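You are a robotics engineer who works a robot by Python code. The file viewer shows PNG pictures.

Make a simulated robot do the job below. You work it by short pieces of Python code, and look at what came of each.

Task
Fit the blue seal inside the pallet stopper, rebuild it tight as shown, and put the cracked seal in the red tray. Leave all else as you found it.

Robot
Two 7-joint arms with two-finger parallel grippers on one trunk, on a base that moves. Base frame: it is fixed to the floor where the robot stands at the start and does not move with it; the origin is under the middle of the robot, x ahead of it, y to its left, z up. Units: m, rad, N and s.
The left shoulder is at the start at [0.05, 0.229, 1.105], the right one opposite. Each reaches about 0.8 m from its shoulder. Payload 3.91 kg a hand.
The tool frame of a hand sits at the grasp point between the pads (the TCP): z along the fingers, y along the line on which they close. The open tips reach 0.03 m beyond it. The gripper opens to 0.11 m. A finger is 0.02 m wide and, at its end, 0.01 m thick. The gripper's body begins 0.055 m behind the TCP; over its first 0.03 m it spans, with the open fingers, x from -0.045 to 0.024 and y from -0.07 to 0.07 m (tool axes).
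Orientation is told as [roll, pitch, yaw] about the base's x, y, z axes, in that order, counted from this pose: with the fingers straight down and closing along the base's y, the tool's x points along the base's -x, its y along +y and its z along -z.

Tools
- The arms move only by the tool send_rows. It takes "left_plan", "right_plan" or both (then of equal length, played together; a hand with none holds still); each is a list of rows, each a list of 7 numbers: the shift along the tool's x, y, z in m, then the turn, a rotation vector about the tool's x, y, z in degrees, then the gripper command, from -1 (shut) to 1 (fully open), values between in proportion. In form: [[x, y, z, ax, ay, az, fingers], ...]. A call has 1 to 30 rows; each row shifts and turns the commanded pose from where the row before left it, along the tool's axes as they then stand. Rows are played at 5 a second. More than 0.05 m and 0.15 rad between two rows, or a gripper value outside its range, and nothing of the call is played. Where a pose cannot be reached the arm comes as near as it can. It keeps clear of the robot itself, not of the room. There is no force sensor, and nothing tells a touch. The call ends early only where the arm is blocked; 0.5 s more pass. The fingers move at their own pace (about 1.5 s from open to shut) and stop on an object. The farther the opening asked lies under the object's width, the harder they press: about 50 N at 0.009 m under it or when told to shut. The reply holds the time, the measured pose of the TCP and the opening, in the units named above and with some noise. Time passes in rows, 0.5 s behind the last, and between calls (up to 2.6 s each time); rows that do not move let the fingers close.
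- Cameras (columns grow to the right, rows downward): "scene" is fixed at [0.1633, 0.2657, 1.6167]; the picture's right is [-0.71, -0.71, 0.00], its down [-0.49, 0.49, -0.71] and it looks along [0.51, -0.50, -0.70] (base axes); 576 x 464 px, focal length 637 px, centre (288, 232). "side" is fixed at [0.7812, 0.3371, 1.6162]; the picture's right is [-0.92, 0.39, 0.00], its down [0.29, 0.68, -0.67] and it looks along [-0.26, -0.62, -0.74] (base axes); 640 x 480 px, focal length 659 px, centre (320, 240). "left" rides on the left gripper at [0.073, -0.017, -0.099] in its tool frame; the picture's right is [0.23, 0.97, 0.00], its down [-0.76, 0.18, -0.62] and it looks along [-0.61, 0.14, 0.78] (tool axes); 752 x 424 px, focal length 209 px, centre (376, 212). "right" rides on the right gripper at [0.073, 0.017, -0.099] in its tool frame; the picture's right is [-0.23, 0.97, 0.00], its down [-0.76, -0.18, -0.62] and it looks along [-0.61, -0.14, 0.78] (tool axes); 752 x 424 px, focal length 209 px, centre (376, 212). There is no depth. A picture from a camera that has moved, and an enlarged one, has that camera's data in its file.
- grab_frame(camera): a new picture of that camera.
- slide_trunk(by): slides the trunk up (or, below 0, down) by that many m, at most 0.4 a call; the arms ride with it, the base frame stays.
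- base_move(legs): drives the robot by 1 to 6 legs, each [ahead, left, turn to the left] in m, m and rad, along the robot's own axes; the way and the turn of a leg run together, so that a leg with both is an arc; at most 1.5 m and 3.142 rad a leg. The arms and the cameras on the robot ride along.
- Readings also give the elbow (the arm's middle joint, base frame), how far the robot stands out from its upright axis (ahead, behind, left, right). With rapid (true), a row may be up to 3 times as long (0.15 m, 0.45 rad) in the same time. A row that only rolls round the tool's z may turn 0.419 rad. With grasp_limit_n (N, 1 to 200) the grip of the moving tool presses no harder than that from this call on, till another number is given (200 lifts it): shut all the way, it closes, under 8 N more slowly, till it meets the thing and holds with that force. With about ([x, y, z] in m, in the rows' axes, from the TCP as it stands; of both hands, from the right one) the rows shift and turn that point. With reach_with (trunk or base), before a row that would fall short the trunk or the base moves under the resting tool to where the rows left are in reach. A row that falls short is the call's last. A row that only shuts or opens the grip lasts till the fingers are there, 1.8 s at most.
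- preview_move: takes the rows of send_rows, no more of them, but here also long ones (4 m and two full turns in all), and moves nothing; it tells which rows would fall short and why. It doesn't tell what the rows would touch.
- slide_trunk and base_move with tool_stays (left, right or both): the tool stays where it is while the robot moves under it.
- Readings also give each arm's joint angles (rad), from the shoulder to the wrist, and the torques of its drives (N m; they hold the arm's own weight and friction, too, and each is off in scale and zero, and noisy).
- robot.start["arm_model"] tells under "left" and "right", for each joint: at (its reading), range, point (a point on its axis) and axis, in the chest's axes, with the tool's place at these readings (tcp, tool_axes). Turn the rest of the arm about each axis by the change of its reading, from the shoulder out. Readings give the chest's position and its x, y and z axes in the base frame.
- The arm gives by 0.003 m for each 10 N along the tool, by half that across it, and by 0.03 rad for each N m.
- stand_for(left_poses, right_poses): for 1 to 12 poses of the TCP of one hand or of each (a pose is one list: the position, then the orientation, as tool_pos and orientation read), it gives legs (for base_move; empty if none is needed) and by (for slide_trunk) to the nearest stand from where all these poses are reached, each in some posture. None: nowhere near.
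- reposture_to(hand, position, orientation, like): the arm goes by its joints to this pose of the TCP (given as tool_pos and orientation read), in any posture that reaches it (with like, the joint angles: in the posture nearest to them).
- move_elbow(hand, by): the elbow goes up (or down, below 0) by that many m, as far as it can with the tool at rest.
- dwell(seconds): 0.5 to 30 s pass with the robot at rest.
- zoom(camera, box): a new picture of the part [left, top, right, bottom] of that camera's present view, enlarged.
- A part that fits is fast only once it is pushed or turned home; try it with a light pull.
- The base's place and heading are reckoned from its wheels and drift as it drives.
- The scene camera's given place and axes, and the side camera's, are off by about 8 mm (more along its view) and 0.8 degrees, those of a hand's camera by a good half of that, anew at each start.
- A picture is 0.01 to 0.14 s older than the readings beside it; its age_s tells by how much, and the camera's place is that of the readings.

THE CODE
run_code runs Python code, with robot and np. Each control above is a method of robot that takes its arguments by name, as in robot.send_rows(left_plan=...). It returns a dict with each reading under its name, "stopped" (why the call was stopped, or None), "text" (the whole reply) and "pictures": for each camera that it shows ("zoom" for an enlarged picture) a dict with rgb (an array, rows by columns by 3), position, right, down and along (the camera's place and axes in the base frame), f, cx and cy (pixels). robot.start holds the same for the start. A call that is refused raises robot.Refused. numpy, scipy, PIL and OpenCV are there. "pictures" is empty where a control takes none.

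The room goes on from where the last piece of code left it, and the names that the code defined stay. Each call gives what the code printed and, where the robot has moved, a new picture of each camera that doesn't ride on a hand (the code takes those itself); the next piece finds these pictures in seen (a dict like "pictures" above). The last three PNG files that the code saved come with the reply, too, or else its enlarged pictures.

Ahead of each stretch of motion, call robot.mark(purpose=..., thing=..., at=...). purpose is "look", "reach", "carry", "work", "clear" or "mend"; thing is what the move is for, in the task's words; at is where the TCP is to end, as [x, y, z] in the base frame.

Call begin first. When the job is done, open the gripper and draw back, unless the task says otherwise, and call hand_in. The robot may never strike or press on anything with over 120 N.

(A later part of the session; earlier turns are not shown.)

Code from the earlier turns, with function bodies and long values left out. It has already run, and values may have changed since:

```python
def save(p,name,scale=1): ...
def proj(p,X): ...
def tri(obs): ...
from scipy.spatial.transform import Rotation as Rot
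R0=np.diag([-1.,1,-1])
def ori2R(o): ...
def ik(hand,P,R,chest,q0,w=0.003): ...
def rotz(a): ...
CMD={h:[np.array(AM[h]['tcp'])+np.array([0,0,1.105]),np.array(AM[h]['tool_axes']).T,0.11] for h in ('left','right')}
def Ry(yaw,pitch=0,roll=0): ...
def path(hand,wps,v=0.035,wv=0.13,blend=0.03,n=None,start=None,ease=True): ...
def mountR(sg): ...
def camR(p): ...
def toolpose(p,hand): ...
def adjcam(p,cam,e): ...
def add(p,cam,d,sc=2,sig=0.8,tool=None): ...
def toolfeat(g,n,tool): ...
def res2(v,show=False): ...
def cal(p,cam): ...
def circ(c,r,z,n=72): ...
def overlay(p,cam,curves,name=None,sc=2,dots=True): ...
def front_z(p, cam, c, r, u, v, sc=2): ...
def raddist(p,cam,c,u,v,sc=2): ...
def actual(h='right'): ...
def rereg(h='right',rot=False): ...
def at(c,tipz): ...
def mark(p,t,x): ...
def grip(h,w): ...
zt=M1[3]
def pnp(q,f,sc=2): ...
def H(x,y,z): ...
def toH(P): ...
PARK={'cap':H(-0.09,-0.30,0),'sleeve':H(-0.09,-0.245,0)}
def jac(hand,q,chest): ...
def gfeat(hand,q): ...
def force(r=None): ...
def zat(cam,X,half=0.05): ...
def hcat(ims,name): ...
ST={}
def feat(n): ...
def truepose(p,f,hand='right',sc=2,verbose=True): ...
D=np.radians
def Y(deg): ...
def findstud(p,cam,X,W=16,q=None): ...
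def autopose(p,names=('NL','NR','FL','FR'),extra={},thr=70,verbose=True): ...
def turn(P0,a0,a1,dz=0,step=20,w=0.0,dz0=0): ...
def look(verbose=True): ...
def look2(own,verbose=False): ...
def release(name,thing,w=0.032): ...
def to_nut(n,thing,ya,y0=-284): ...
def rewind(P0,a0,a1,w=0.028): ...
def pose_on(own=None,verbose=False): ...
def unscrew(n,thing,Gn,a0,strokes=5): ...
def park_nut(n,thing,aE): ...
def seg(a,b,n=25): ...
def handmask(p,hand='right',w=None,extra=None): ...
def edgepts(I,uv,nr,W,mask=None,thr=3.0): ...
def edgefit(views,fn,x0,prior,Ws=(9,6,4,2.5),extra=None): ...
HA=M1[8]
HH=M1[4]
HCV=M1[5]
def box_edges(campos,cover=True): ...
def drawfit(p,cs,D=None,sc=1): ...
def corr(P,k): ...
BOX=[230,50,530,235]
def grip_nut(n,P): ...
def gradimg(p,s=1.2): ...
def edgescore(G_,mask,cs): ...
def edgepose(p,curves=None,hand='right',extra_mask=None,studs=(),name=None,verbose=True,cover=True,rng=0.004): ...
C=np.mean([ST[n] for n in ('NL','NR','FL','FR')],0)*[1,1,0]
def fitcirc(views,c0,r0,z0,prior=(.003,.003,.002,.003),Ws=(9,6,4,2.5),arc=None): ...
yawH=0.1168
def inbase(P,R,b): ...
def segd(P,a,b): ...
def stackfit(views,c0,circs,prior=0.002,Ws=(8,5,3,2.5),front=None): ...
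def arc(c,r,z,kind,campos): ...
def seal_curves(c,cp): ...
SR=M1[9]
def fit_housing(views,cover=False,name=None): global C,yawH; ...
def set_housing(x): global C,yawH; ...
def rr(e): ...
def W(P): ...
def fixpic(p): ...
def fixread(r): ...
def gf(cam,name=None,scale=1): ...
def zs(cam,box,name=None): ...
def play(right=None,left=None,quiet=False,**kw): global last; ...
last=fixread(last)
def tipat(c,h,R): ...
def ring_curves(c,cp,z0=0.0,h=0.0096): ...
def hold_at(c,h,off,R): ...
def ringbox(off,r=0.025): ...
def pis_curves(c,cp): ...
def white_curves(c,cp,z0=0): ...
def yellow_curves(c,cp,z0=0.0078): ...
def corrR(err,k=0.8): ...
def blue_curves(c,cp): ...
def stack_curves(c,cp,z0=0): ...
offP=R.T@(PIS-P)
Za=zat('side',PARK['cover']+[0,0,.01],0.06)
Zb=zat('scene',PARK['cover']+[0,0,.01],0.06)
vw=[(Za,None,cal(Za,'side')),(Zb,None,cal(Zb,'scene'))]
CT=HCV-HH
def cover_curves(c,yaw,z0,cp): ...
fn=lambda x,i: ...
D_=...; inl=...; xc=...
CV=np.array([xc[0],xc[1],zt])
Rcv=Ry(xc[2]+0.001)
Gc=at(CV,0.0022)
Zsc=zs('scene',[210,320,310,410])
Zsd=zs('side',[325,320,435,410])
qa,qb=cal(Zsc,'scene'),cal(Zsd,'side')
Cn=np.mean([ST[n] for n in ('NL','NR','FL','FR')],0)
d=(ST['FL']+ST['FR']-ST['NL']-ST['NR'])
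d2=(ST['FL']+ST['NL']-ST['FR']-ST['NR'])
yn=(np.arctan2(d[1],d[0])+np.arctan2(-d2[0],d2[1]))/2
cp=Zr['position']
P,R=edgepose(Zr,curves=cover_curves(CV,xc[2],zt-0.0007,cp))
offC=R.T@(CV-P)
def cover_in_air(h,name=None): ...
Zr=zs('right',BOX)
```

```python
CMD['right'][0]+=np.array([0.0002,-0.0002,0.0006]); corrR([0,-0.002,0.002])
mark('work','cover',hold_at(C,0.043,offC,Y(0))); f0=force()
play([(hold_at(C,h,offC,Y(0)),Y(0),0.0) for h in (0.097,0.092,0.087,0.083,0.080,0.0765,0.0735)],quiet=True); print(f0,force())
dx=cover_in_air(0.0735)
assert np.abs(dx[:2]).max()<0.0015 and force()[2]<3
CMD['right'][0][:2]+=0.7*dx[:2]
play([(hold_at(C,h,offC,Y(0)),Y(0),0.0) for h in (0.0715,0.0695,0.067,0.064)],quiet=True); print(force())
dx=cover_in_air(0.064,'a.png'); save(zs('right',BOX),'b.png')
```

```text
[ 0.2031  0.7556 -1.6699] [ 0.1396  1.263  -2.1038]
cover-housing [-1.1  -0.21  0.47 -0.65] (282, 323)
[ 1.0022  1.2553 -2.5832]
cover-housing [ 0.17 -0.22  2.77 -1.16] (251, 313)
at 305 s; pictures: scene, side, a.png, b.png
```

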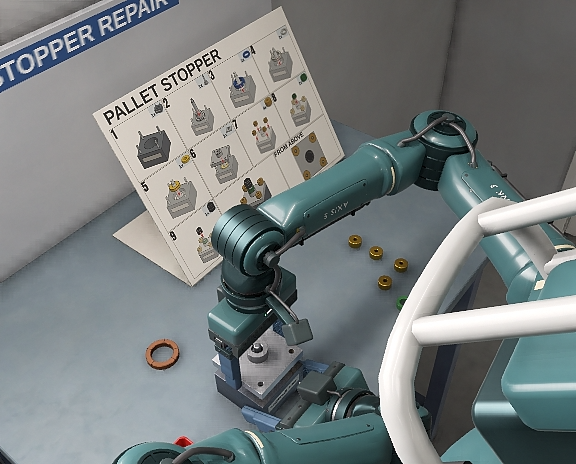

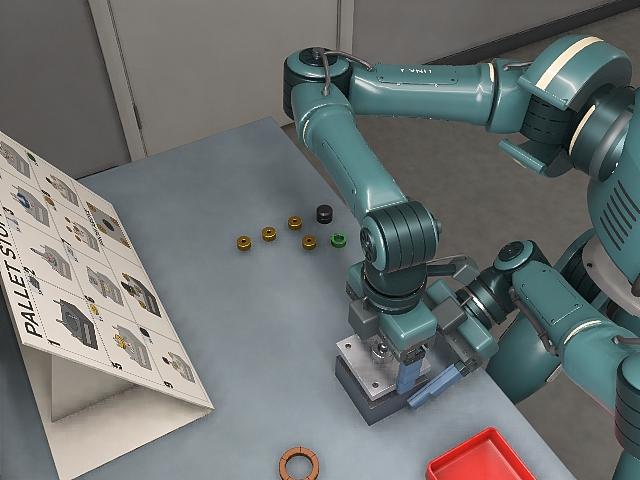

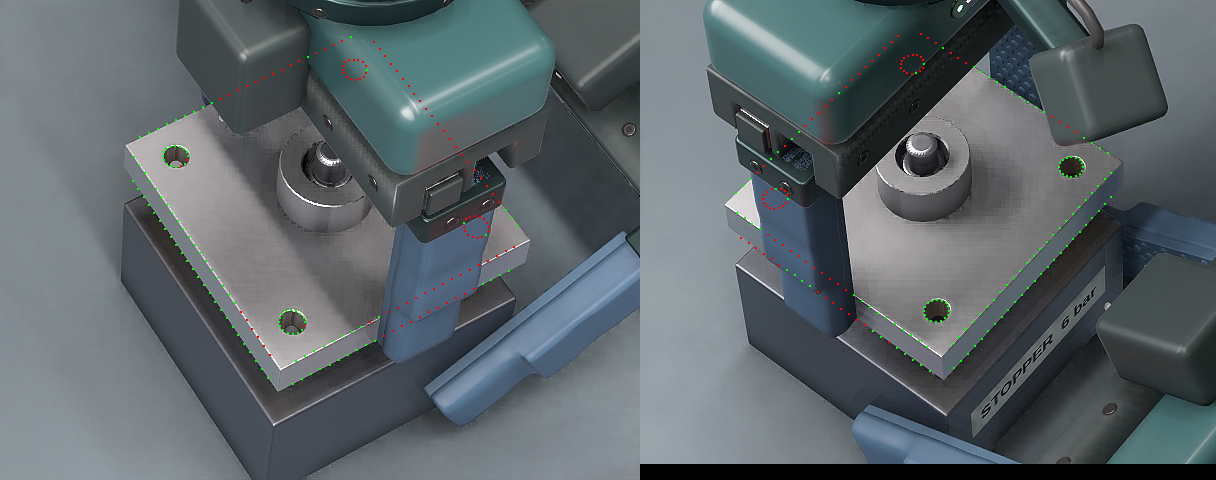

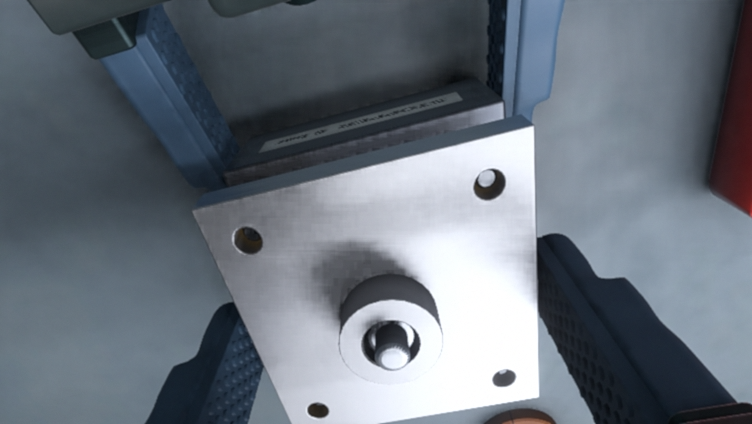

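```python
play([(hold_at(C,h,offC,Y(0)),Y(0),0.0) for h in (0.059,0.053,0.048,0.045,0.043,0.0418)]); print(force())
dx=cover_in_air(0.0436); Zl=zs('left',[280,90,480,270])
def nut_curves(c,z0,ang,cp,top=0.0156):
    cs=[];a0=np.arctan2(cp[1]-c[1],cp[0]-c[0])
    for k in range(12):
        a=ang+np.radians(30*k-15);b=a+np.radians(30);A=np.array([c[0]+.0108*np.cos(a),c[1]+.0108*np.sin(a),z0+top-.0004]);B=np.array([c[0]+.0108*np.cos(b),c[1]+.0108*np.sin(b),z0+top-.0004])
        cs.append(seg(A,B,5))
        if np.cos((a+b)/2-a0)>0.3: cs.append(seg(A-[0,0,.0106],B-[0,0,.0106],5))
    cs.append(circ(c,.0036,z0+top,20)); return cs
NUT={}
ims=[]
for n,a in (('FR',-135),('NR',-135),('FL',-135),('NL',-30)):
    X=PARK[n]+[0,0,.01];Za=zat('side',X,0.02);Zb=zat('scene',X,0.02);vw=[(Za,None,cal(Za,'side')),(Zb,None,cal(Zb,'scene'))]
    fn=lambda x,i:[proj(vw[i][2],c) for c in nut_curves(x[:2],zt+x[3],x[2],vw[i][2]['position'])]
    x,inl,D_=edgefit([(v[0],None) for v in vw],fn,np.r_[PARK[n+'_cmd'][2][:2]+[.001,-.0007],0.112+D(a%30),-0.0005],np.array([.002,.002,.05,.0007]),Ws=(9,6,4,2.5)); print(n,x,np.degrees(x[2]-yawH),inl); NUT[n]=x
    ims.append(np.asarray(drawfit(Za,fn(x,0),D_[0]))[160:320,240:400])
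hcat(ims+[Zl],'a.png')
```

```text
t=305.9 right pos [ 0.5375 -0.0329  0.9354] err mm [-0.1  0.1  3.1] rot err [0.002 0.    0.003] open 0.0832 
   q [ 1.585  0.791 -1.525  2.011 -1.539  1.614 -1.742] tau [ 9.99  0.67  5.21  0.18 -0.19 -0.35  0.03] chest z 1.1066
[-0.4132  1.5236  1.8898]
cover-housing [0.42 0.11 1.51 0.02] (263, 311)
Traceback (most recent call last):
  File "code78", line 16, in <module>
    x,inl,D_=edgefit([(v[0],None) for v in vw],fn,np.r_[PARK[n+'_cmd'][2][:2]+[.001,-.0007],0.112+D(a%30),-0.0005],np.array([.002,.002,.05,.0007]),Ws=(9,6,4,2.5)); print(n,x,np.degrees(x[2]-yawH),inl); NUT[n]=x
             ~~~~~~~^^^^^^^^^^^^^^^^^^^^^^^^^^^^^^^^^^^^^^^^^^^^^^^^^^^^^^^^^^^^^^^^^^^^^^^^^^^^^^^^^^^^^^^^^^^^^^^^^^^^^^^^^^^^^^^^^^^^^^^^^^^^^^^^^^^^^^^^^^^^^^
  File "code39", line 35, in edgefit
    x=least_squares(rr,x,x_scale=prior,max_nfev=25).x
      ~~~~~~~~~~~~~^^^^^^^^^^^^^^^^^^^^^^^^^^^^^^^^
  File "code39", line 32, in rr
    r=np.concatenate([(((np.vstack(fn(y,i))-e)*nr).sum(1))[ok] for i,(e,nr,ok) in enumerate(D_)]); c=max(0.7,W/4)
                         ~~~~~~~~~~~~~~~~~~^~
ValueError: operands could not be broadcast together with shapes (106,2) (101,2)
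at 306 s; pictures: scene, side, 487_zoom.png, 489_zoom.png, 491_zoom.png
```

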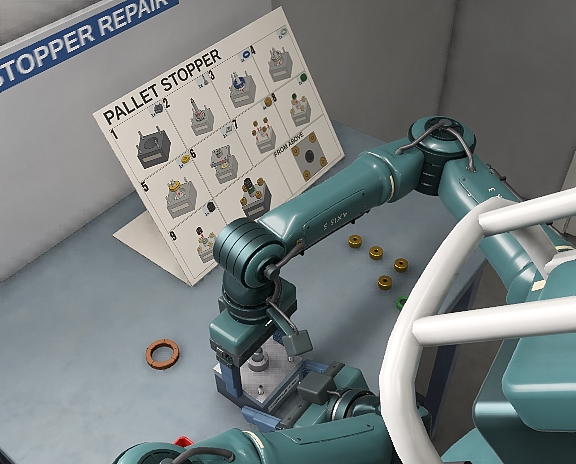

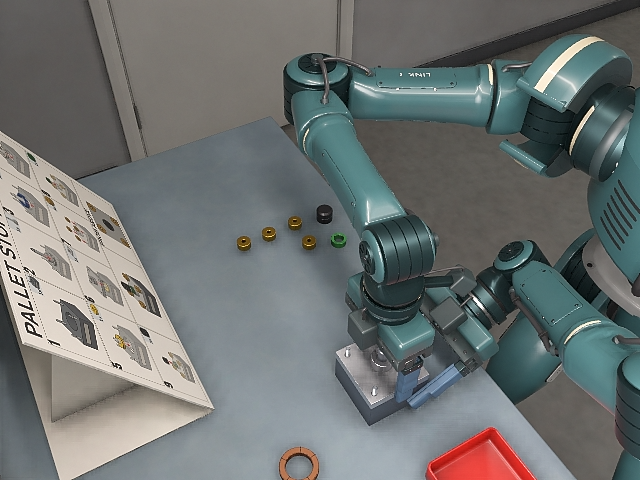

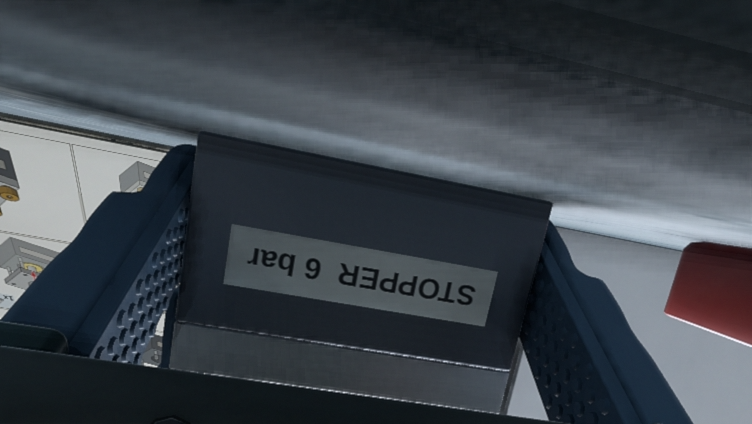

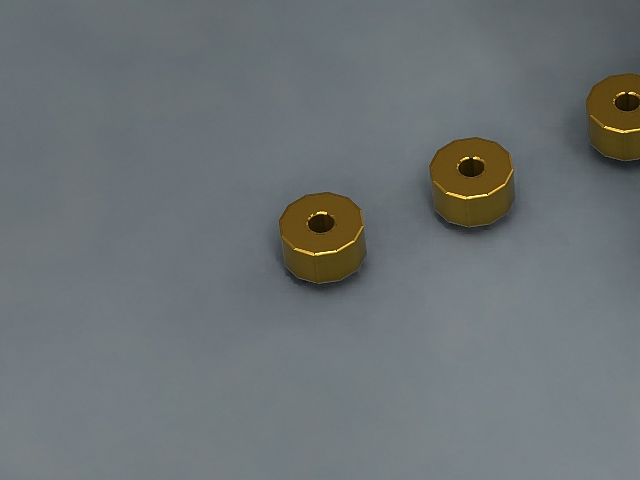

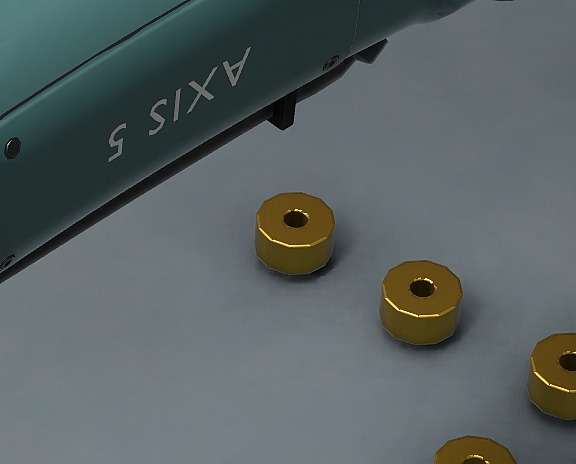

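```python
def nut_curves(c,z0,ang,cp,top=0.0156,ref=None):
    cs=[];cr,ar=ref or (c,ang);a0=np.arctan2(cp[1]-cr[1],cp[0]-cr[0])
    for k in range(12):
        a=ang+np.radians(30*k-15);b=a+np.radians(30);A=np.array([c[0]+.0108*np.cos(a),c[1]+.0108*np.sin(a),z0+top-.0004]);B=np.array([c[0]+.0108*np.cos(b),c[1]+.0108*np.sin(b),z0+top-.0004])
        cs.append(seg(A,B,5))
        if np.cos(ar+np.radians(30*k)-a0)>0.3: cs.append(seg(A-[0,0,.0106],B-[0,0,.0106],5))
    cs.append(circ(c,.0036,z0+top,20)); return cs
ims=[]
for n,a in (('FR',-135),('NR',-135),('FL',-135),('NL',-30)):
    X=PARK[n]+[0,0,.01];Za=zat('side',X,0.02);Zb=zat('scene',X,0.02);vw=[(Za,None,cal(Za,'side')),(Zb,None,cal(Zb,'scene'))]
    x0=np.r_[PARK[n+'_cmd'][2][:2]+[.001,-.0007],0.112+D(a%30),-0.0005]
    fn=lambda x,i:[proj(vw[i][2],c) for c in nut_curves(x[:2],zt+x[3],x[2],vw[i][2]['position'],ref=(x0[:2],x0[2]))]
    x,inl,D_=edgefit([(v[0],None) for v in vw],fn,x0,np.array([.002,.002,.1,.0007]),Ws=(9,6,4,2.5)); print(n,x,np.degrees(x[2]-yawH),inl); NUT[n]=x
    ims.append(np.asarray(drawfit(Za,fn(x,0),D_[0],sc=2))[340:620,500:780])
hcat(ims,'a.png')
```

```text
FR [ 0.6224 -0.3297  0.3202 -0.0009] 11.80686940932686 (141, 207)
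NR [ 0.5804 -0.3336  0.3325 -0.0011] 12.506743168900082 (145, 207)
FL [ 0.5343 -0.3398  0.3369 -0.0009] 12.759791715581573 (134, 212)
NL [ 0.5295 -0.2929  0.0993 -0.0007] -0.8543228074246717 (152, 212)
at 306 s; pictures: a.png
```

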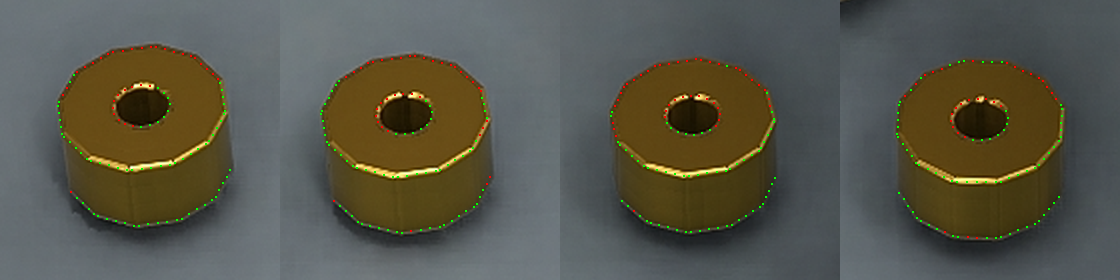

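```python
NAMES={'FR':'far right nut','NR':'near right nut','FL':'far left nut','NL':'near left nut'}
def fetch_nut(n,pre,wv=0.135,rapid=False):
    x=NUT[n]; a=np.degrees(x[2]-yawH); a=a-30 if a>5 else a; Rn=Y(a); Gn=at(x,0.0055); mark('reach',NAMES[n],Gn)
    play(path('right',pre+[(at(x,0.075)+[-0.005,0.035,0],Rn,0.034),(at(x,0.045),Rn,0.031),(at(x,0.024),Rn,0.031)],v=[0.022]+[0.038]*len(pre)+[0.025,0.016],wv=wv,blend=0.015),rapid=rapid)
    Zr=zs('right',[300,90,480,235]);cv=nut_curves(x[:2],zt-0.0008,x[2],Zr['position']);P,R=edgepose(Zr,curves=cv,name='a.png')
    return Gn,Rn,P,a
def take_nut(n,Gn,Rn,P):
    x=NUT[n]; corr(P,0.5)
    play(path('right',[(Gn,None,0.029)],v=0.008),quiet=True)
    Zr=zs('right',[300,90,480,235]);cv=nut_curves(x[:2],zt-0.0008,x[2],Zr['position']);P,R=edgepose(Zr,curves=cv); assert np.abs(P-Gn).max()<0.0025; corr(P,0.8)
    play([(Gn,Rn,0.026),(Gn,Rn,0.0)],quiet=True)
    Zr=zs('right',[300,90,480,235]);P,R=edgepose(Zr,curves=cv,name='b.png'); off=R.T@(np.array([x[0],x[1],zt-0.0003])-P); print('nut in tool',off*1000,'open',last['right_opening'])
    return off
release('cover2','cover',w=0.096)
Gn,Rn,P,a=fetch_nut('FR',[(at(C,0.116),Y(0),0.096),(at(C,0.112)+[0.025,-0.10,0],Y(-6),0.06)])
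```

```text
t=310.0 right pos [ 0.6207 -0.3298  0.9134] err mm [-1.7 -0.1  0.5] rot err [ 0.002  0.001 -0.002] open 0.0306 
   q [ 1.487  1.461 -1.497  1.749 -1.578  1.564 -2.356] tau [ 7.04  0.96  5.79  0.41 -0.08 -0.01  0.04] chest z 1.1079
true [ 0.6208 -0.3309  0.9113] true-CMD [-1.6 -1.2 -1.6] true-read [ 0.1 -1.1 -2.1] rot [ 0.003  0.001 -0.001] inl (90, 106) []
at 310 s; pictures: scene, side, a.png
```

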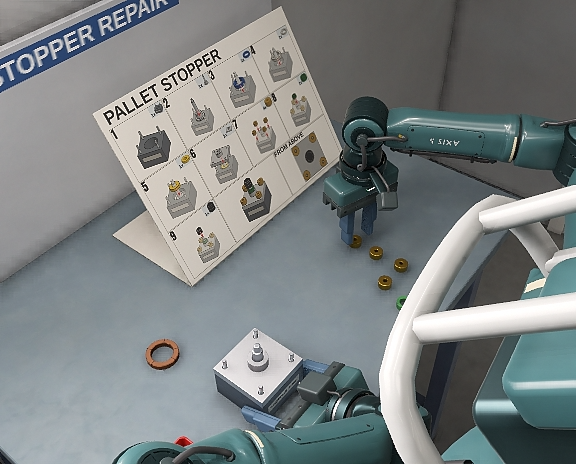

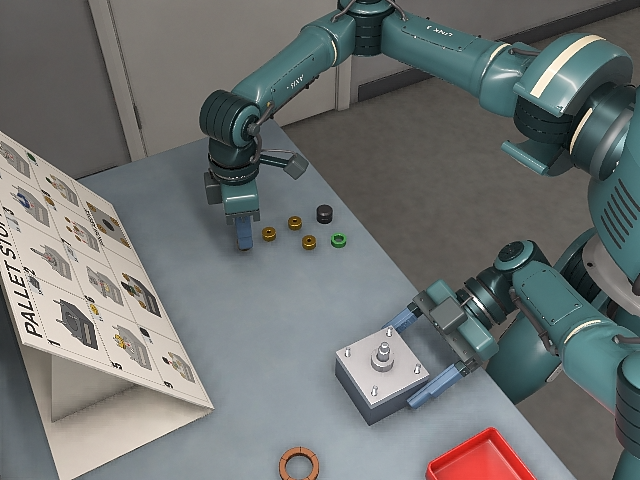

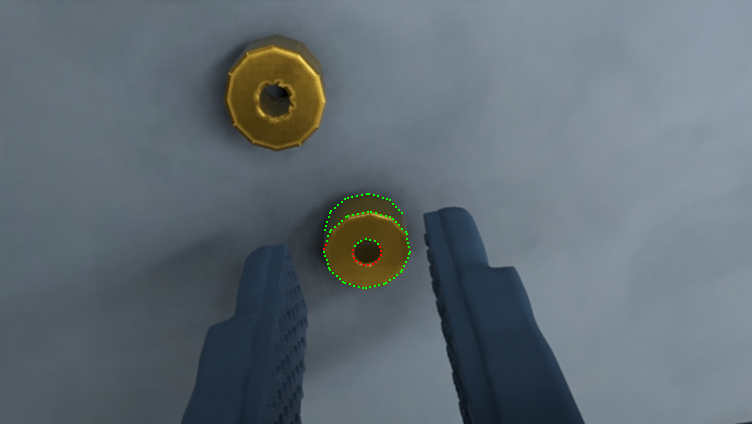

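```python
Zsc=zs('scene',[210,320,310,410]); Zsd=zs('side',[325,320,435,410])
xh=fit_housing([(Zsc,None,cal(Zsc,'scene')),(Zsd,None,cal(Zsd,'side'))],cover=True); print(C,yawH)
hcat([overlay(Zsc,'scene',[ST[n] for n in ST],sc=1),overlay(Zsd,'side',[ST[n] for n in ST],sc=1)],'c.png')
offN=take_nut('FR',Gn,Rn,P)
def q7_at(P,R):
    ch=np.array(last['chest position']);A=np.array(last['chest axes']).T
    q,_,_=ik('right',A.T@(P-ch),A.T@R,np.zeros(3),np.array([1.6,0.8,-1.52,1.9,-1.53,1.6,-1.8])); return q[6]
def carry_nut(n,off,a):
    x=NUT[n];N=ST[n]; a1=np.degrees(q7_at(at(N,0.07),Y(0))+2.80); print('start yaw',a1)
    mark('carry',NAMES[n],hold_at(N,0.0596,off,Y(a1)))
    hi=0.112 if n[1]=='L' else 0.095
    w=[(at(x,0.045),None,0.0),(hold_at(N,hi,off,Y(a1))+[0.01,-0.10,0],Y(a+(a1-a)*0.65),0.0),(hold_at(N,hi,off,Y(a1)),Y(a1),0.0),(hold_at(N,0.0745,off,Y(a1)),None,0.0)]
    play(path('right',w,v=[0.022,0.038,0.028,0.010],blend=0.014)); return a1
a1=carry_nut('FR',offN,a)
def nutbox(off): return [[(-.012,.012),(-.012,.012),(off[2]-.0165,off[2]-.003)]]
Zr=zs('right',BOX);P,R=edgepose(Zr,extra_mask=nutbox(offN),name='a.png'); print('nut-stud',((P+R@offN-ST['FR'])*1000).round(2))
```

```text
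housing [ 0.5376 -0.0329  0.1139  0.0001 -0.0028  0.0016] (214, 254)
[ 0.5373 -0.0329  0.    ] 0.11417414954166355
true [ 0.6234 -0.33    0.893 ] true-CMD [ 1.  -0.3 -1.4] true-read [ 1.2 -1.2 -1.6] rot [ 0.003  0.003 -0.003] inl (76, 101) []
true [ 0.6223 -0.3299  0.8946] true-CMD [-0.1 -0.2  0.2] true-read [ 1.  -0.6 -1.1] rot [ 0.002  0.003 -0.003] inl (53, 74) []
nut in tool [-0.125   0.1576 36.003 ] open 0.0201
start yaw 52.3639665604758
t=315.3 right pos [ 0.5711 -0.0611  0.9724] err mm [-0.7 -0.7  3. ] rot err [ 0.     0.002 -0.006] open 0.0201 
   q [ 1.634  0.848 -1.473  1.913 -1.48   1.695 -2.796] tau [11.06  0.09  5.65  0.2  -0.1  -0.06 -0.05] chest z 1.1074
true [ 0.5716 -0.0603  0.9708] true-CMD [-0.2  0.1  1.4] true-read [ 0.5  0.8 -1.6] rot [-0.001  0.002 -0.007] inl (112, 118) []
nut-stud [-0.28  0.1   6.14]
at 315 s; pictures: scene, side, c.png, b.png, a.png
```

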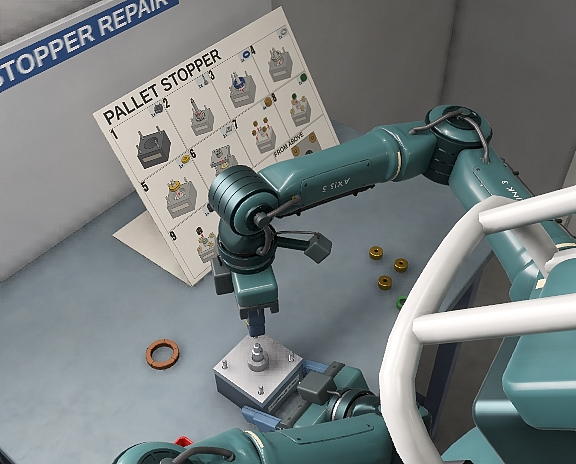

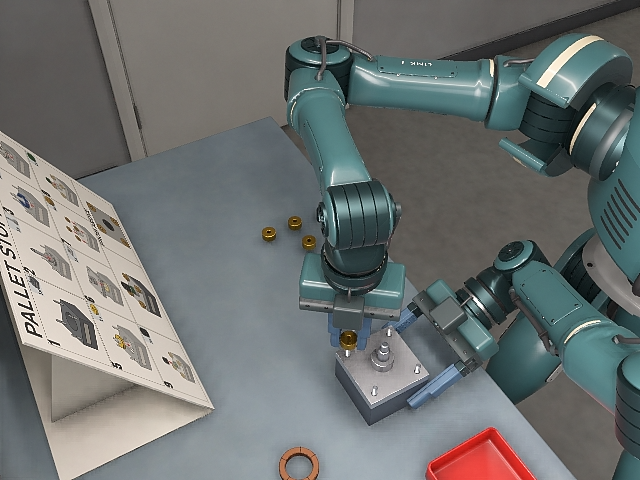

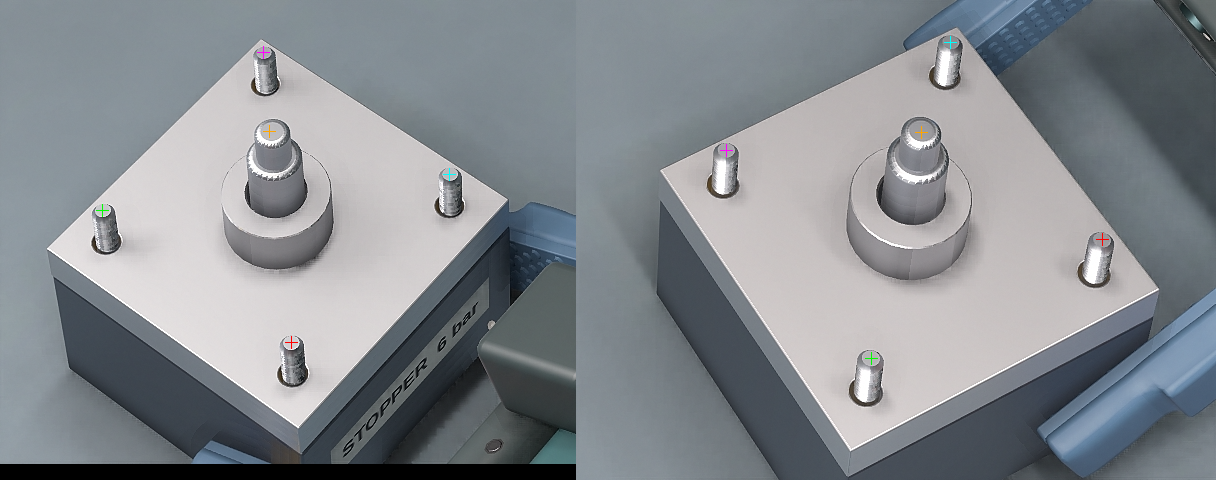

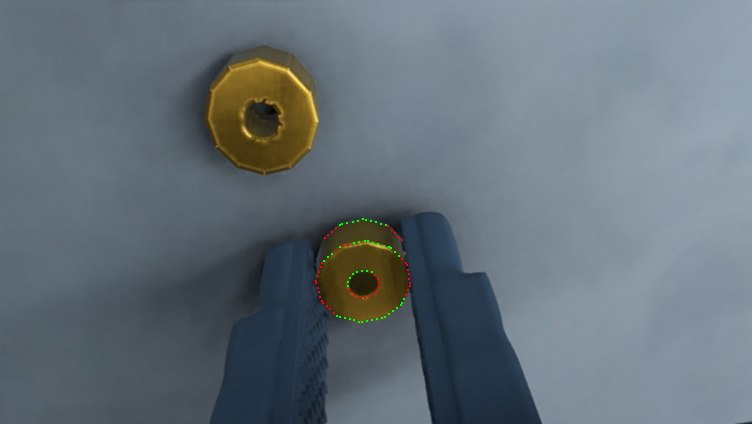

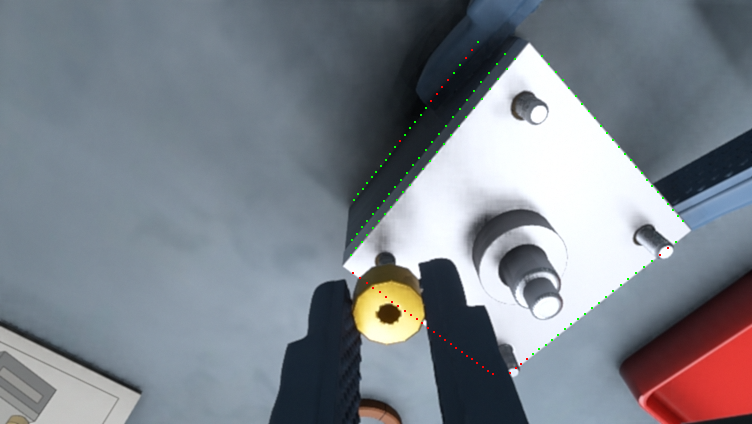

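```python
N=ST['FR']; corr(P,[0.3,0.3,0.7]); Ra=Y(a1); f0=force()
mark('work','far right nut',hold_at(N,0.0556,offN,Ra))
play([(hold_at(N,h,offN,Ra),Ra,0.0) for h in (0.072,0.0695,0.067,0.0645)],quiet=True); print(f0.round(1),force().round(1))
Zr=zs('right',BOX);P,R=edgepose(Zr,extra_mask=nutbox(offN)); print('nut',toH(P+R@offN)*1000)
assert force()[2]<3
play([(hold_at(N,h,offN,Ra),Ra,0.0) for h in (0.062,0.0598,0.058)]); print(force().round(1))
Zr=zs('right',BOX);P,R=edgepose(Zr,extra_mask=nutbox(offN)); print('nut',toH(P+R@offN)*1000)
hcat([zs('right',[320,130,440,215]),zat('side',N,0.02)],'a.png')
```

```text
[ 0.7  1.1 -0.5] [ 2.9  2.2 -1. ]
true [ 0.5717 -0.0602  0.9592] true-CMD [-0.1  0.2 -0.2] true-read [-0.8  0.2 -1.3] rot [-0.002  0.001 -0.008] inl (110, 115) []
nut [ 30.9254 -30.8871  64.2697]
t=317.3 right pos [ 0.5703 -0.061   0.9561] err mm [-1.5 -0.6  3.2] rot err [-0.002  0.001 -0.006] open 0.0201 
   q [ 1.602  0.852 -1.487  1.92  -1.511  1.667 -2.796] tau [ 9.65  0.04  5.3   0.77 -0.19 -0.2   0.02] chest z 1.1075
[1.8 0.3 1.9]
true [ 0.5713 -0.0602  0.9546] true-CMD [-0.4  0.2  1.7] true-read [ 1.   0.8 -1.5] rot [-0.002  0.002 -0.008] inl (107, 112) []
nut [ 30.5889 -30.8726  59.7325]
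at 317 s; pictures: scene, side, a.png
```

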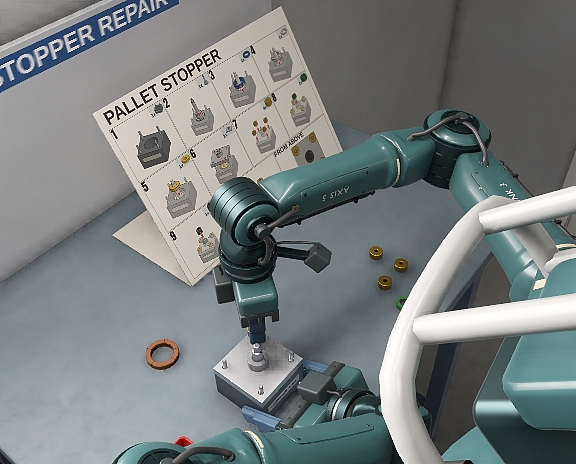

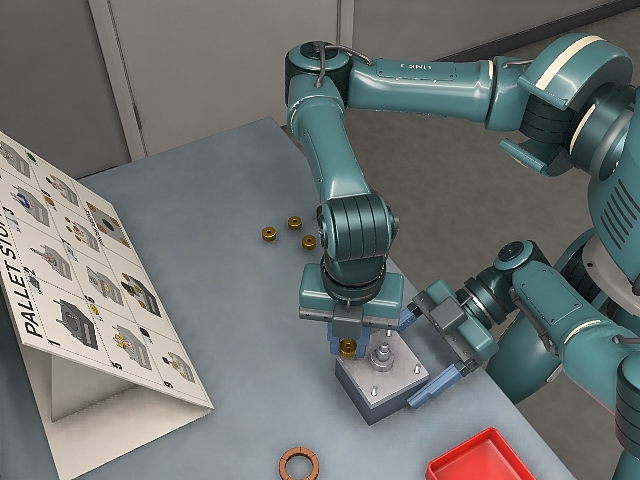

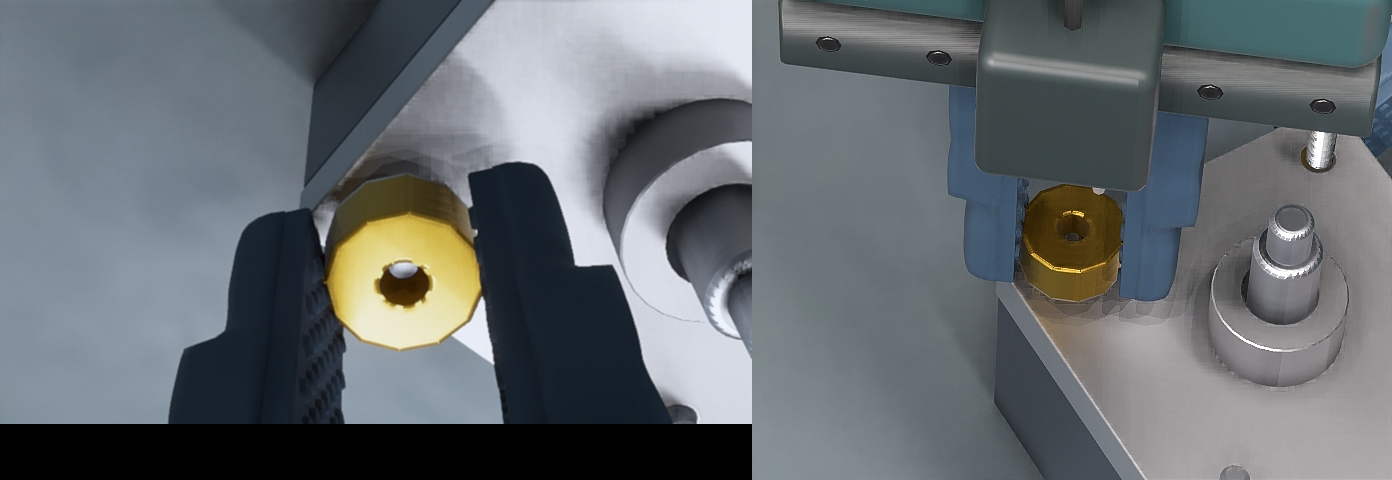

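```python
def nutZ(off,verbose=False):
    Zr=zs('right',BOX);P,R=edgepose(Zr,extra_mask=nutbox(off),verbose=verbose,rng=0.003); return toH(P+R@off)*1000
def lagz(): return Rot.from_matrix(ori2R(last['right_orientation'])@CMD['right'][1].T).as_rotvec()[2]
def rep(tot): print(round(tot),'F',force().round(1),'tau7',last['right_joint torques'][6],'lag',round(lagz(),4),'open',last['right_opening'],'q7',last['right_joint angles'][6],'z',last['right_tool_pos'][2])
G0=at(N,0.0597+0.006-0.002)   # 2 mm under the contact height
aS=a1+3.5; aE=aS-330
play(turn(G0,a1,aE,dz=-0.001,step=22),rapid=True,quiet=True); tot=a1-aE; rep(tot); print(nutZ(offN))
Z1=zs('right',[320,130,440,215])
Gk=at(N,0.0657-tot/360*0.001)
rewind(Gk,aE,aS); play(turn(Gk,aS,aE,dz=-0.0022,step=24),rapid=True,quiet=True); tot+=330; rep(tot); print(nutZ(offN))
hcat([Z1,zs('right',[320,130,440,215])],'a.png')
```

```text
326 F [-0.8 -0.8  5. ] tau7 0.03 lag -0.0058 open 0.0201 q7 2.897 z 0.9559
[ 30.4956 -30.9297  58.8263]
656 F [ 1.  -0.2  3.2] tau7 0.04 lag -0.0058 open 0.0201 q7 2.897 z 0.9545
[ 30.6645 -29.9769  58.0273]
at 328 s; pictures: scene, side, a.png
```

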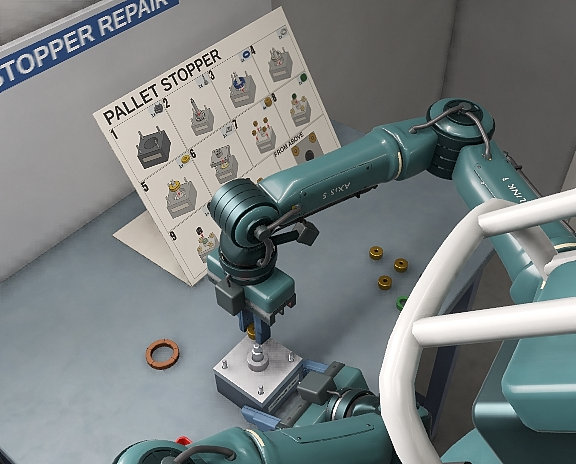

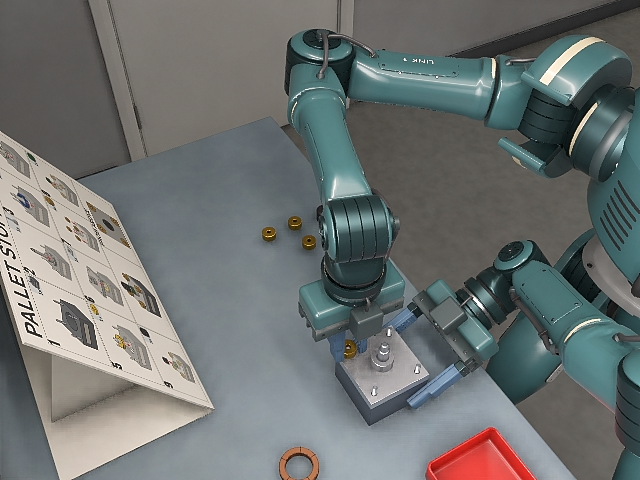

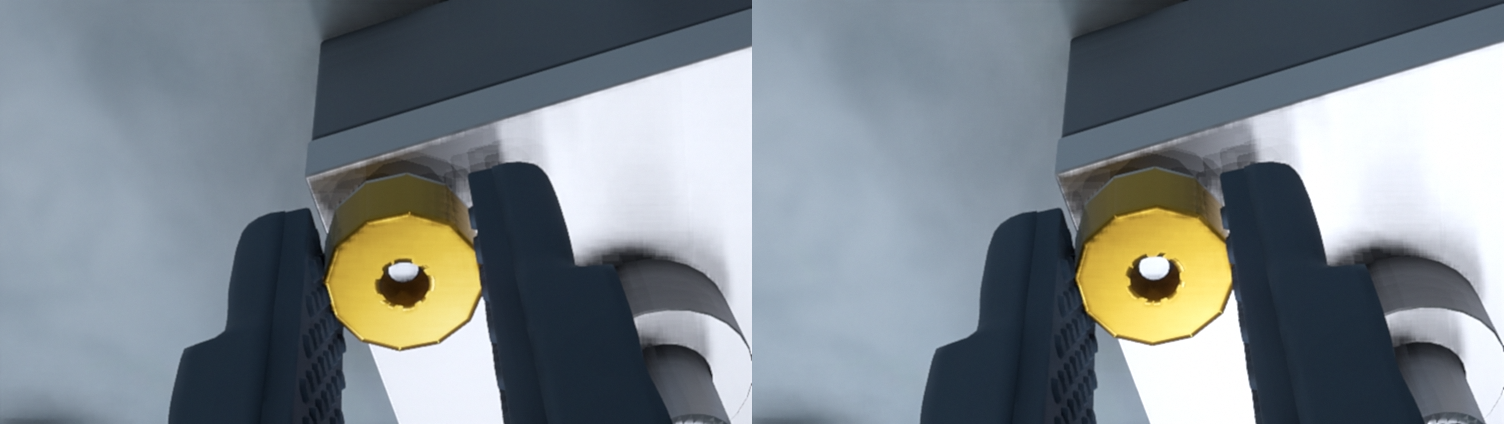

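```python
for k in range(2):
    Gk=at(N,0.0655-tot/360*0.001)
    rewind(Gk,aE,aS); play(turn(Gk,aS,aE,dz=-0.0018,step=24),rapid=True,quiet=True); tot+=330; rep(tot)
Gk=at(N,0.0655-tot/360*0.001); rewind(Gk,aE,aS); Zs_=[zs('right',[320,130,440,215])]
Gk=Gk-[0,0,0.001]; a=aS
play(turn(Gk,a,a-80,step=22),rapid=True,quiet=True); a-=80; tot+=80; rep(tot)
while tot<1640 and last['right_joint torques'][6]<0.15:
    a-=12; tot+=12; play([(Gk,Y(a),0.0)],quiet=True); rep(tot)
hcat(Zs_+[zs('right',[320,130,440,215])],'a.png')
```

```text
986 F [-0.8  0.2  3.1] tau7 -0.03 lag -0.0068 open 0.0201 q7 2.897 z 0.9523
1316 F [ 0.7 -2.2  1.5] tau7 0.02 lag -0.0068 open 0.0199 q7 2.899 z 0.9502
1396 F [ 1.3 -3.2  3.4] tau7 0.0 lag -0.0069 open 0.0203 q7 -1.459 z 0.9514
1408 F [ 1.1 -3.3  2.7] tau7 0.06 lag -0.0075 open 0.0203 q7 -1.25 z 0.9514
1420 F [ 1.1 -2.7  2.8] tau7 0.04 lag -0.004 open 0.0203 q7 -1.042 z 0.9524
1432 F [-0.8 -4.3  3.1] tau7 0.03 lag -0.0116 open 0.0203 q7 -0.831 z 0.9523
1444 F [ 1.4 -2.7  3.5] tau7 0.07 lag -0.0082 open 0.0203 q7 -0.623 z 0.9523
1456 F [ 1.3 -1.9  2.6] tau7 0.21 lag -0.0027 open 0.0203 q7 -0.417 z 0.9523
at 351 s; pictures: scene, side, a.png
```

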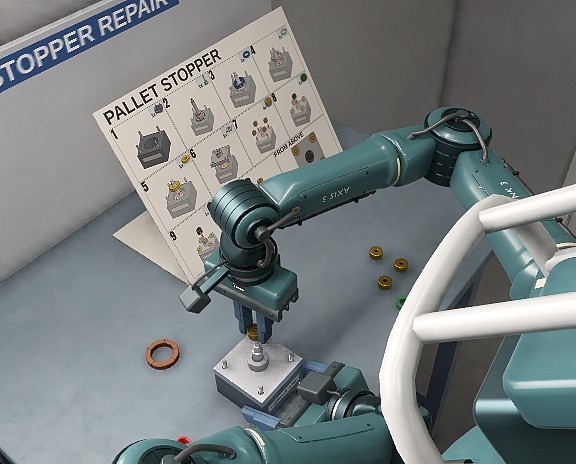

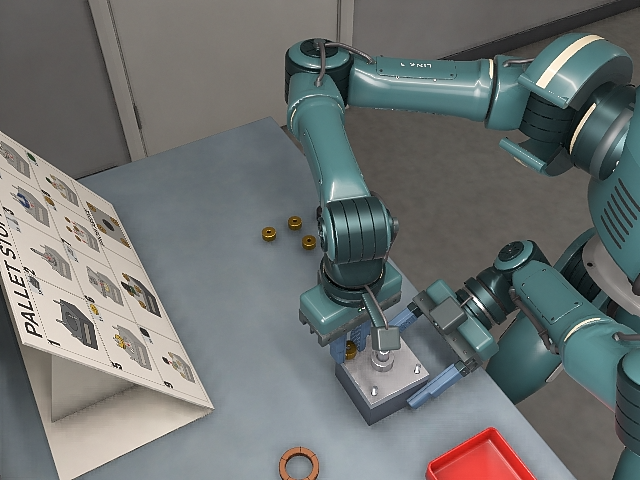

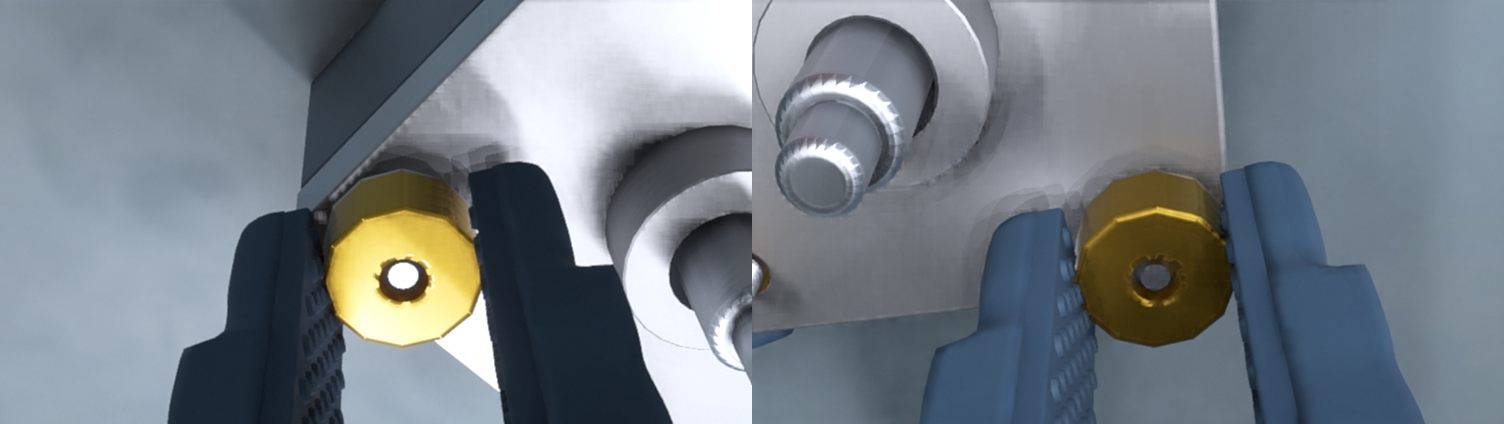

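```python
def nut_in_hand(p,name=None):
    # nut angle and height in the tool frame, from the hand picture
    q=cal(p,'right');P,R=toolpose(p,'right');Rl=R@R0.T; best=None
    cpl=Rl.T@(q['position']-P)
    for a0 in (-10,0,10):
        fn=lambda x,i:[proj(q,c@Rl.T+P) for c in nut_curves(x[:2],x[3],x[2],cpl,ref=([0,0],0))[:-1]]
        x,inl,D_=edgefit([(p,handmask(p))],fn,np.array([0,0,D(a0),-0.0363]),np.array([.0007,.0005,.3,.002]),Ws=(9,6,4,2.5))
        if best is None or inl[0]>best[1][0]: best=(x,inl,D_,fn(x,0))
    x=best[0]
    if name: drawfit(p,best[3],best[2][0]).save(name)
    return np.round([x[0]*1000,x[1]*1000,(np.degrees(x[2])+15)%30-15,x[3]*1000],1),best[1]
NB=[320,130,440,215]
print(nut_in_hand(Z1),nut_in_hand(Zs_[0]),nut_in_hand(zs('right',NB),'a.png'))
for k in range(3):
    a-=5; tot+=5; play([(Gk,Y(a),0.0)],quiet=True); rep(tot); print(nut_in_hand(zs('right',NB),'b.png'), last['left_joint torques'])
    if last['right_joint torques'][6]>0.5: break
```

```text
(array([  0. ,   0.2,  -1.4, -36.2]), (39, 61)) (array([ -0.1,   0.3,   2.9, -37.3]), (44, 59)) (array([ -0.9,   0.2,   2.2, -35.8]), (50, 61))
1462 F [ 0.4 -2.6  3.9] tau7 0.02 lag -0.0065 open 0.0203 q7 -0.326 z 0.9523
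(array([ -0.9,   0.2,   2.7, -35.8]), (52, 62)) [6.76, -1.35, 3.7, -2.59, -0.62, 1.07, -0.07]
1466 F [-2.9 -5.1  4. ] tau7 0.32 lag -0.0002 open 0.0203 q7 -0.244 z 0.9522
(array([ -0.9,   0.2,   2.7, -35.9]), (52, 61)) [7.04, -1.63, 4.01, -2.24, -0.55, 0.99, -0.18]
1472 F [-3.2 -4.6  3.9] tau7 0.36 lag 0.0091 open 0.0201 q7 -0.166 z 0.9522
(array([ -0.8,   0.2,   2.7, -35.9]), (47, 58)) [6.99, -1.91, 4.22, -2.22, -0.66, 0.92, -0.16]
at 353 s; pictures: scene, side, a.png, b.png
```

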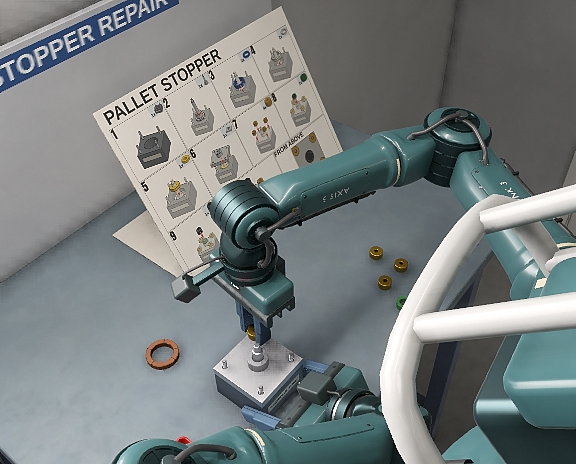

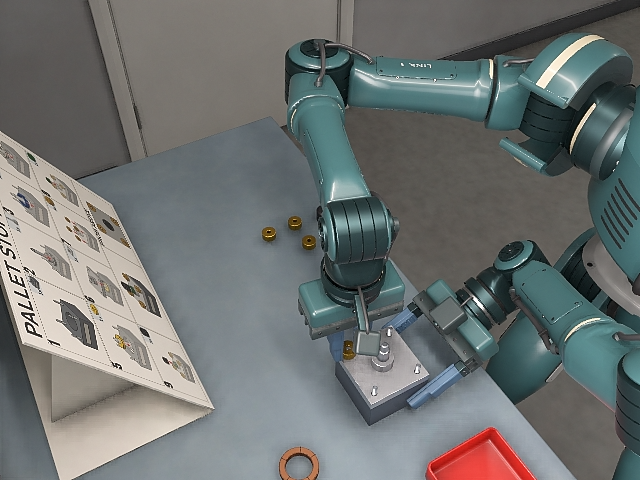

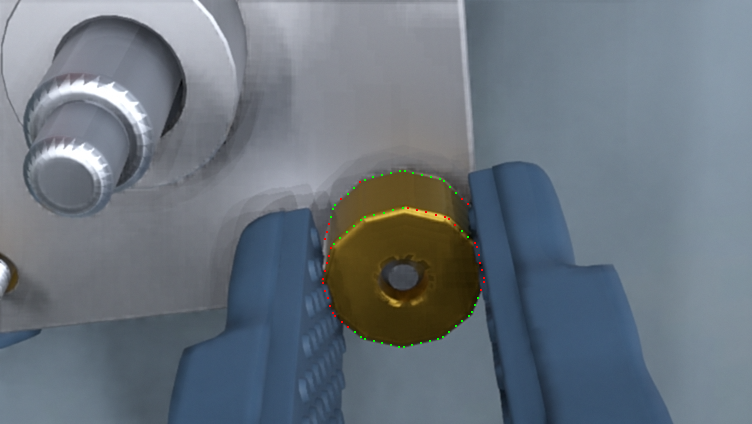

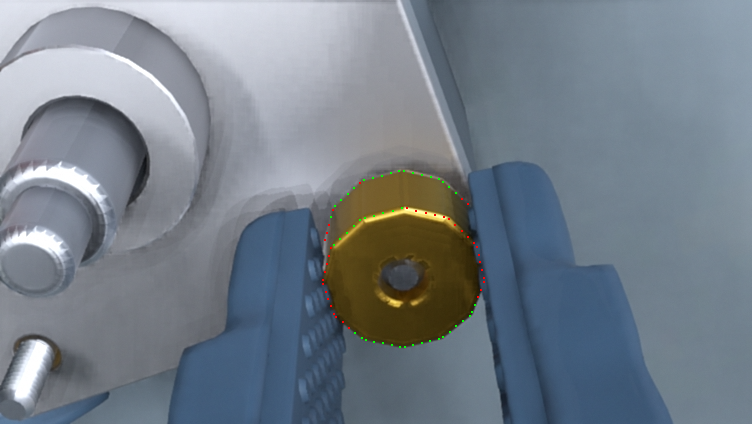

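```python
def housing_now(name=None):
    Zsc=zs('scene',[210,320,310,410]); Zsd=zs('side',[325,320,435,410])
    x=fit_housing([(Zsc,None,cal(Zsc,'scene')),(Zsd,None,cal(Zsd,'side'))],cover=True,name=name); return x
xh=housing_now('a.png'); print(C,yawH,last['left_tool_pos'],last['left_orientation'],last['left_opening'])
Zl2=zs('left',[280,90,480,270]); hcat([Zl,Zl2],'b.png')
```

```text
housing [ 0.5375 -0.0328  0.1127  0.0001 -0.0013  0.0018] (185, 231)
[ 0.5373 -0.0329  0.    ] 0.11417414954166355 [ 0.4957 -0.0379  0.8849] [-0.003, -1.099, np.float64(0.11699999999999999)] 0.0837
at 353 s; pictures: a.png, b.png
```

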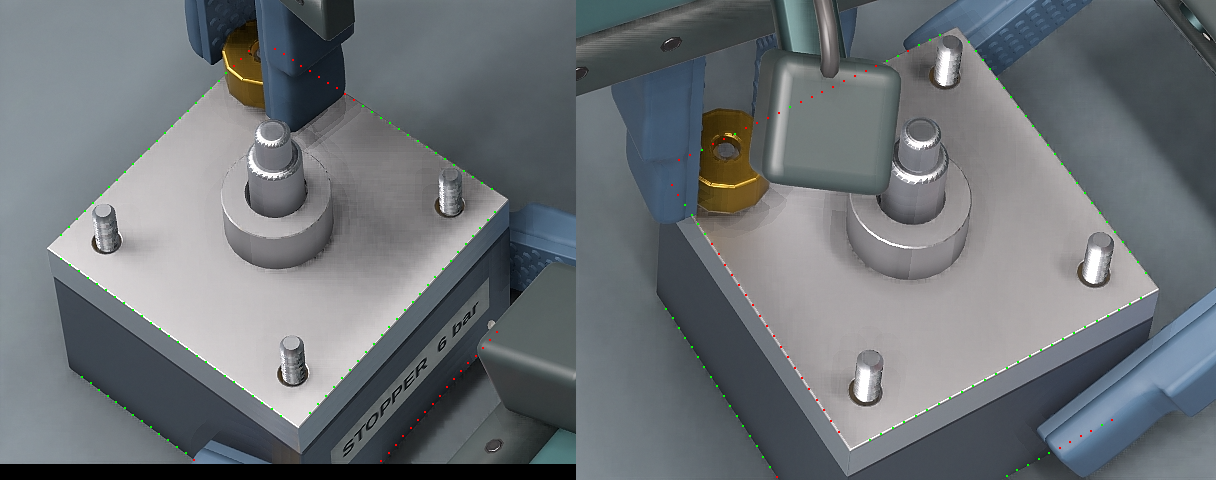

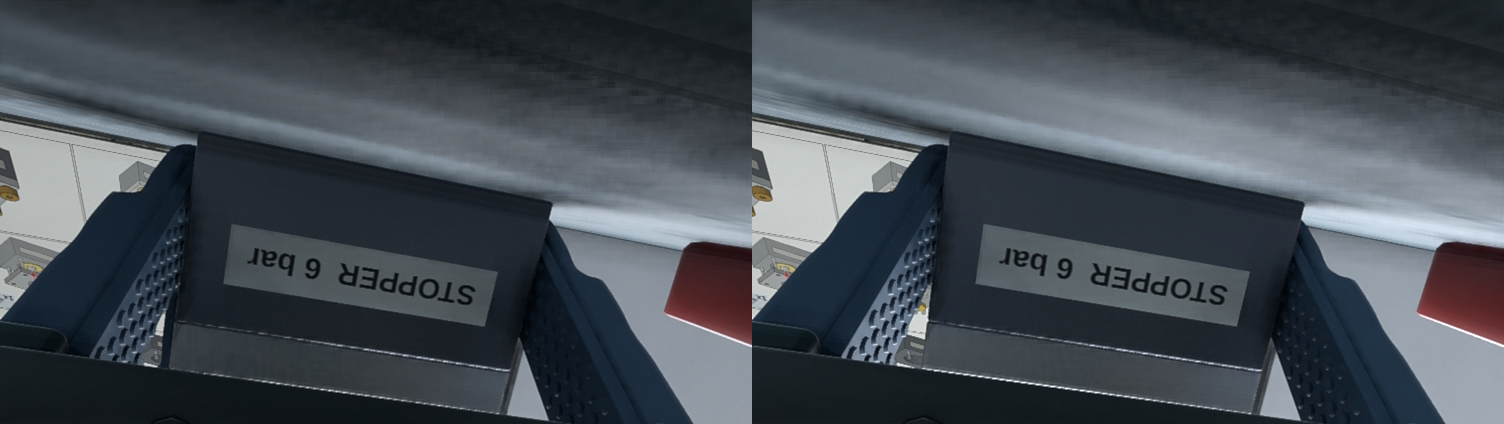

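```python
for k in range(4):
    a-=6; tot+=6; play([(Gk,Y(a),0.0)],quiet=True); rep(tot); nh=nut_in_hand(zs('right',NB),'b.png'); print(nh, last['left_joint torques'])
    if last['right_joint torques'][6]>0.6 or abs(nh[0][2]-2.7)>2.5: break
xh=housing_now()
```

```text
1478 F [-2.7 -0.3  3. ] tau7 0.41 lag 0.0068 open 0.0201 q7 -0.063 z 0.9522
(array([ -0.8,   0.2,   3.6, -35.9]), (49, 58)) [6.72, -1.56, 3.91, -2.75, -0.71, 1.03, -0.14]
1484 F [-2.2 -1.1  4. ] tau7 0.41 lag 0.0045 open 0.0201 q7 0.045 z 0.9522
(array([ -0.4,   0.3,   5.7, -35.9]), (52, 61)) [7.38, -1.26, 3.97, -2.11, -0.59, 0.93, -0.11]
housing [ 0.5375 -0.0329  0.1115 -0.     -0.0016  0.0031] (173, 228)
at 354 s; pictures: scene, side, b.png
```

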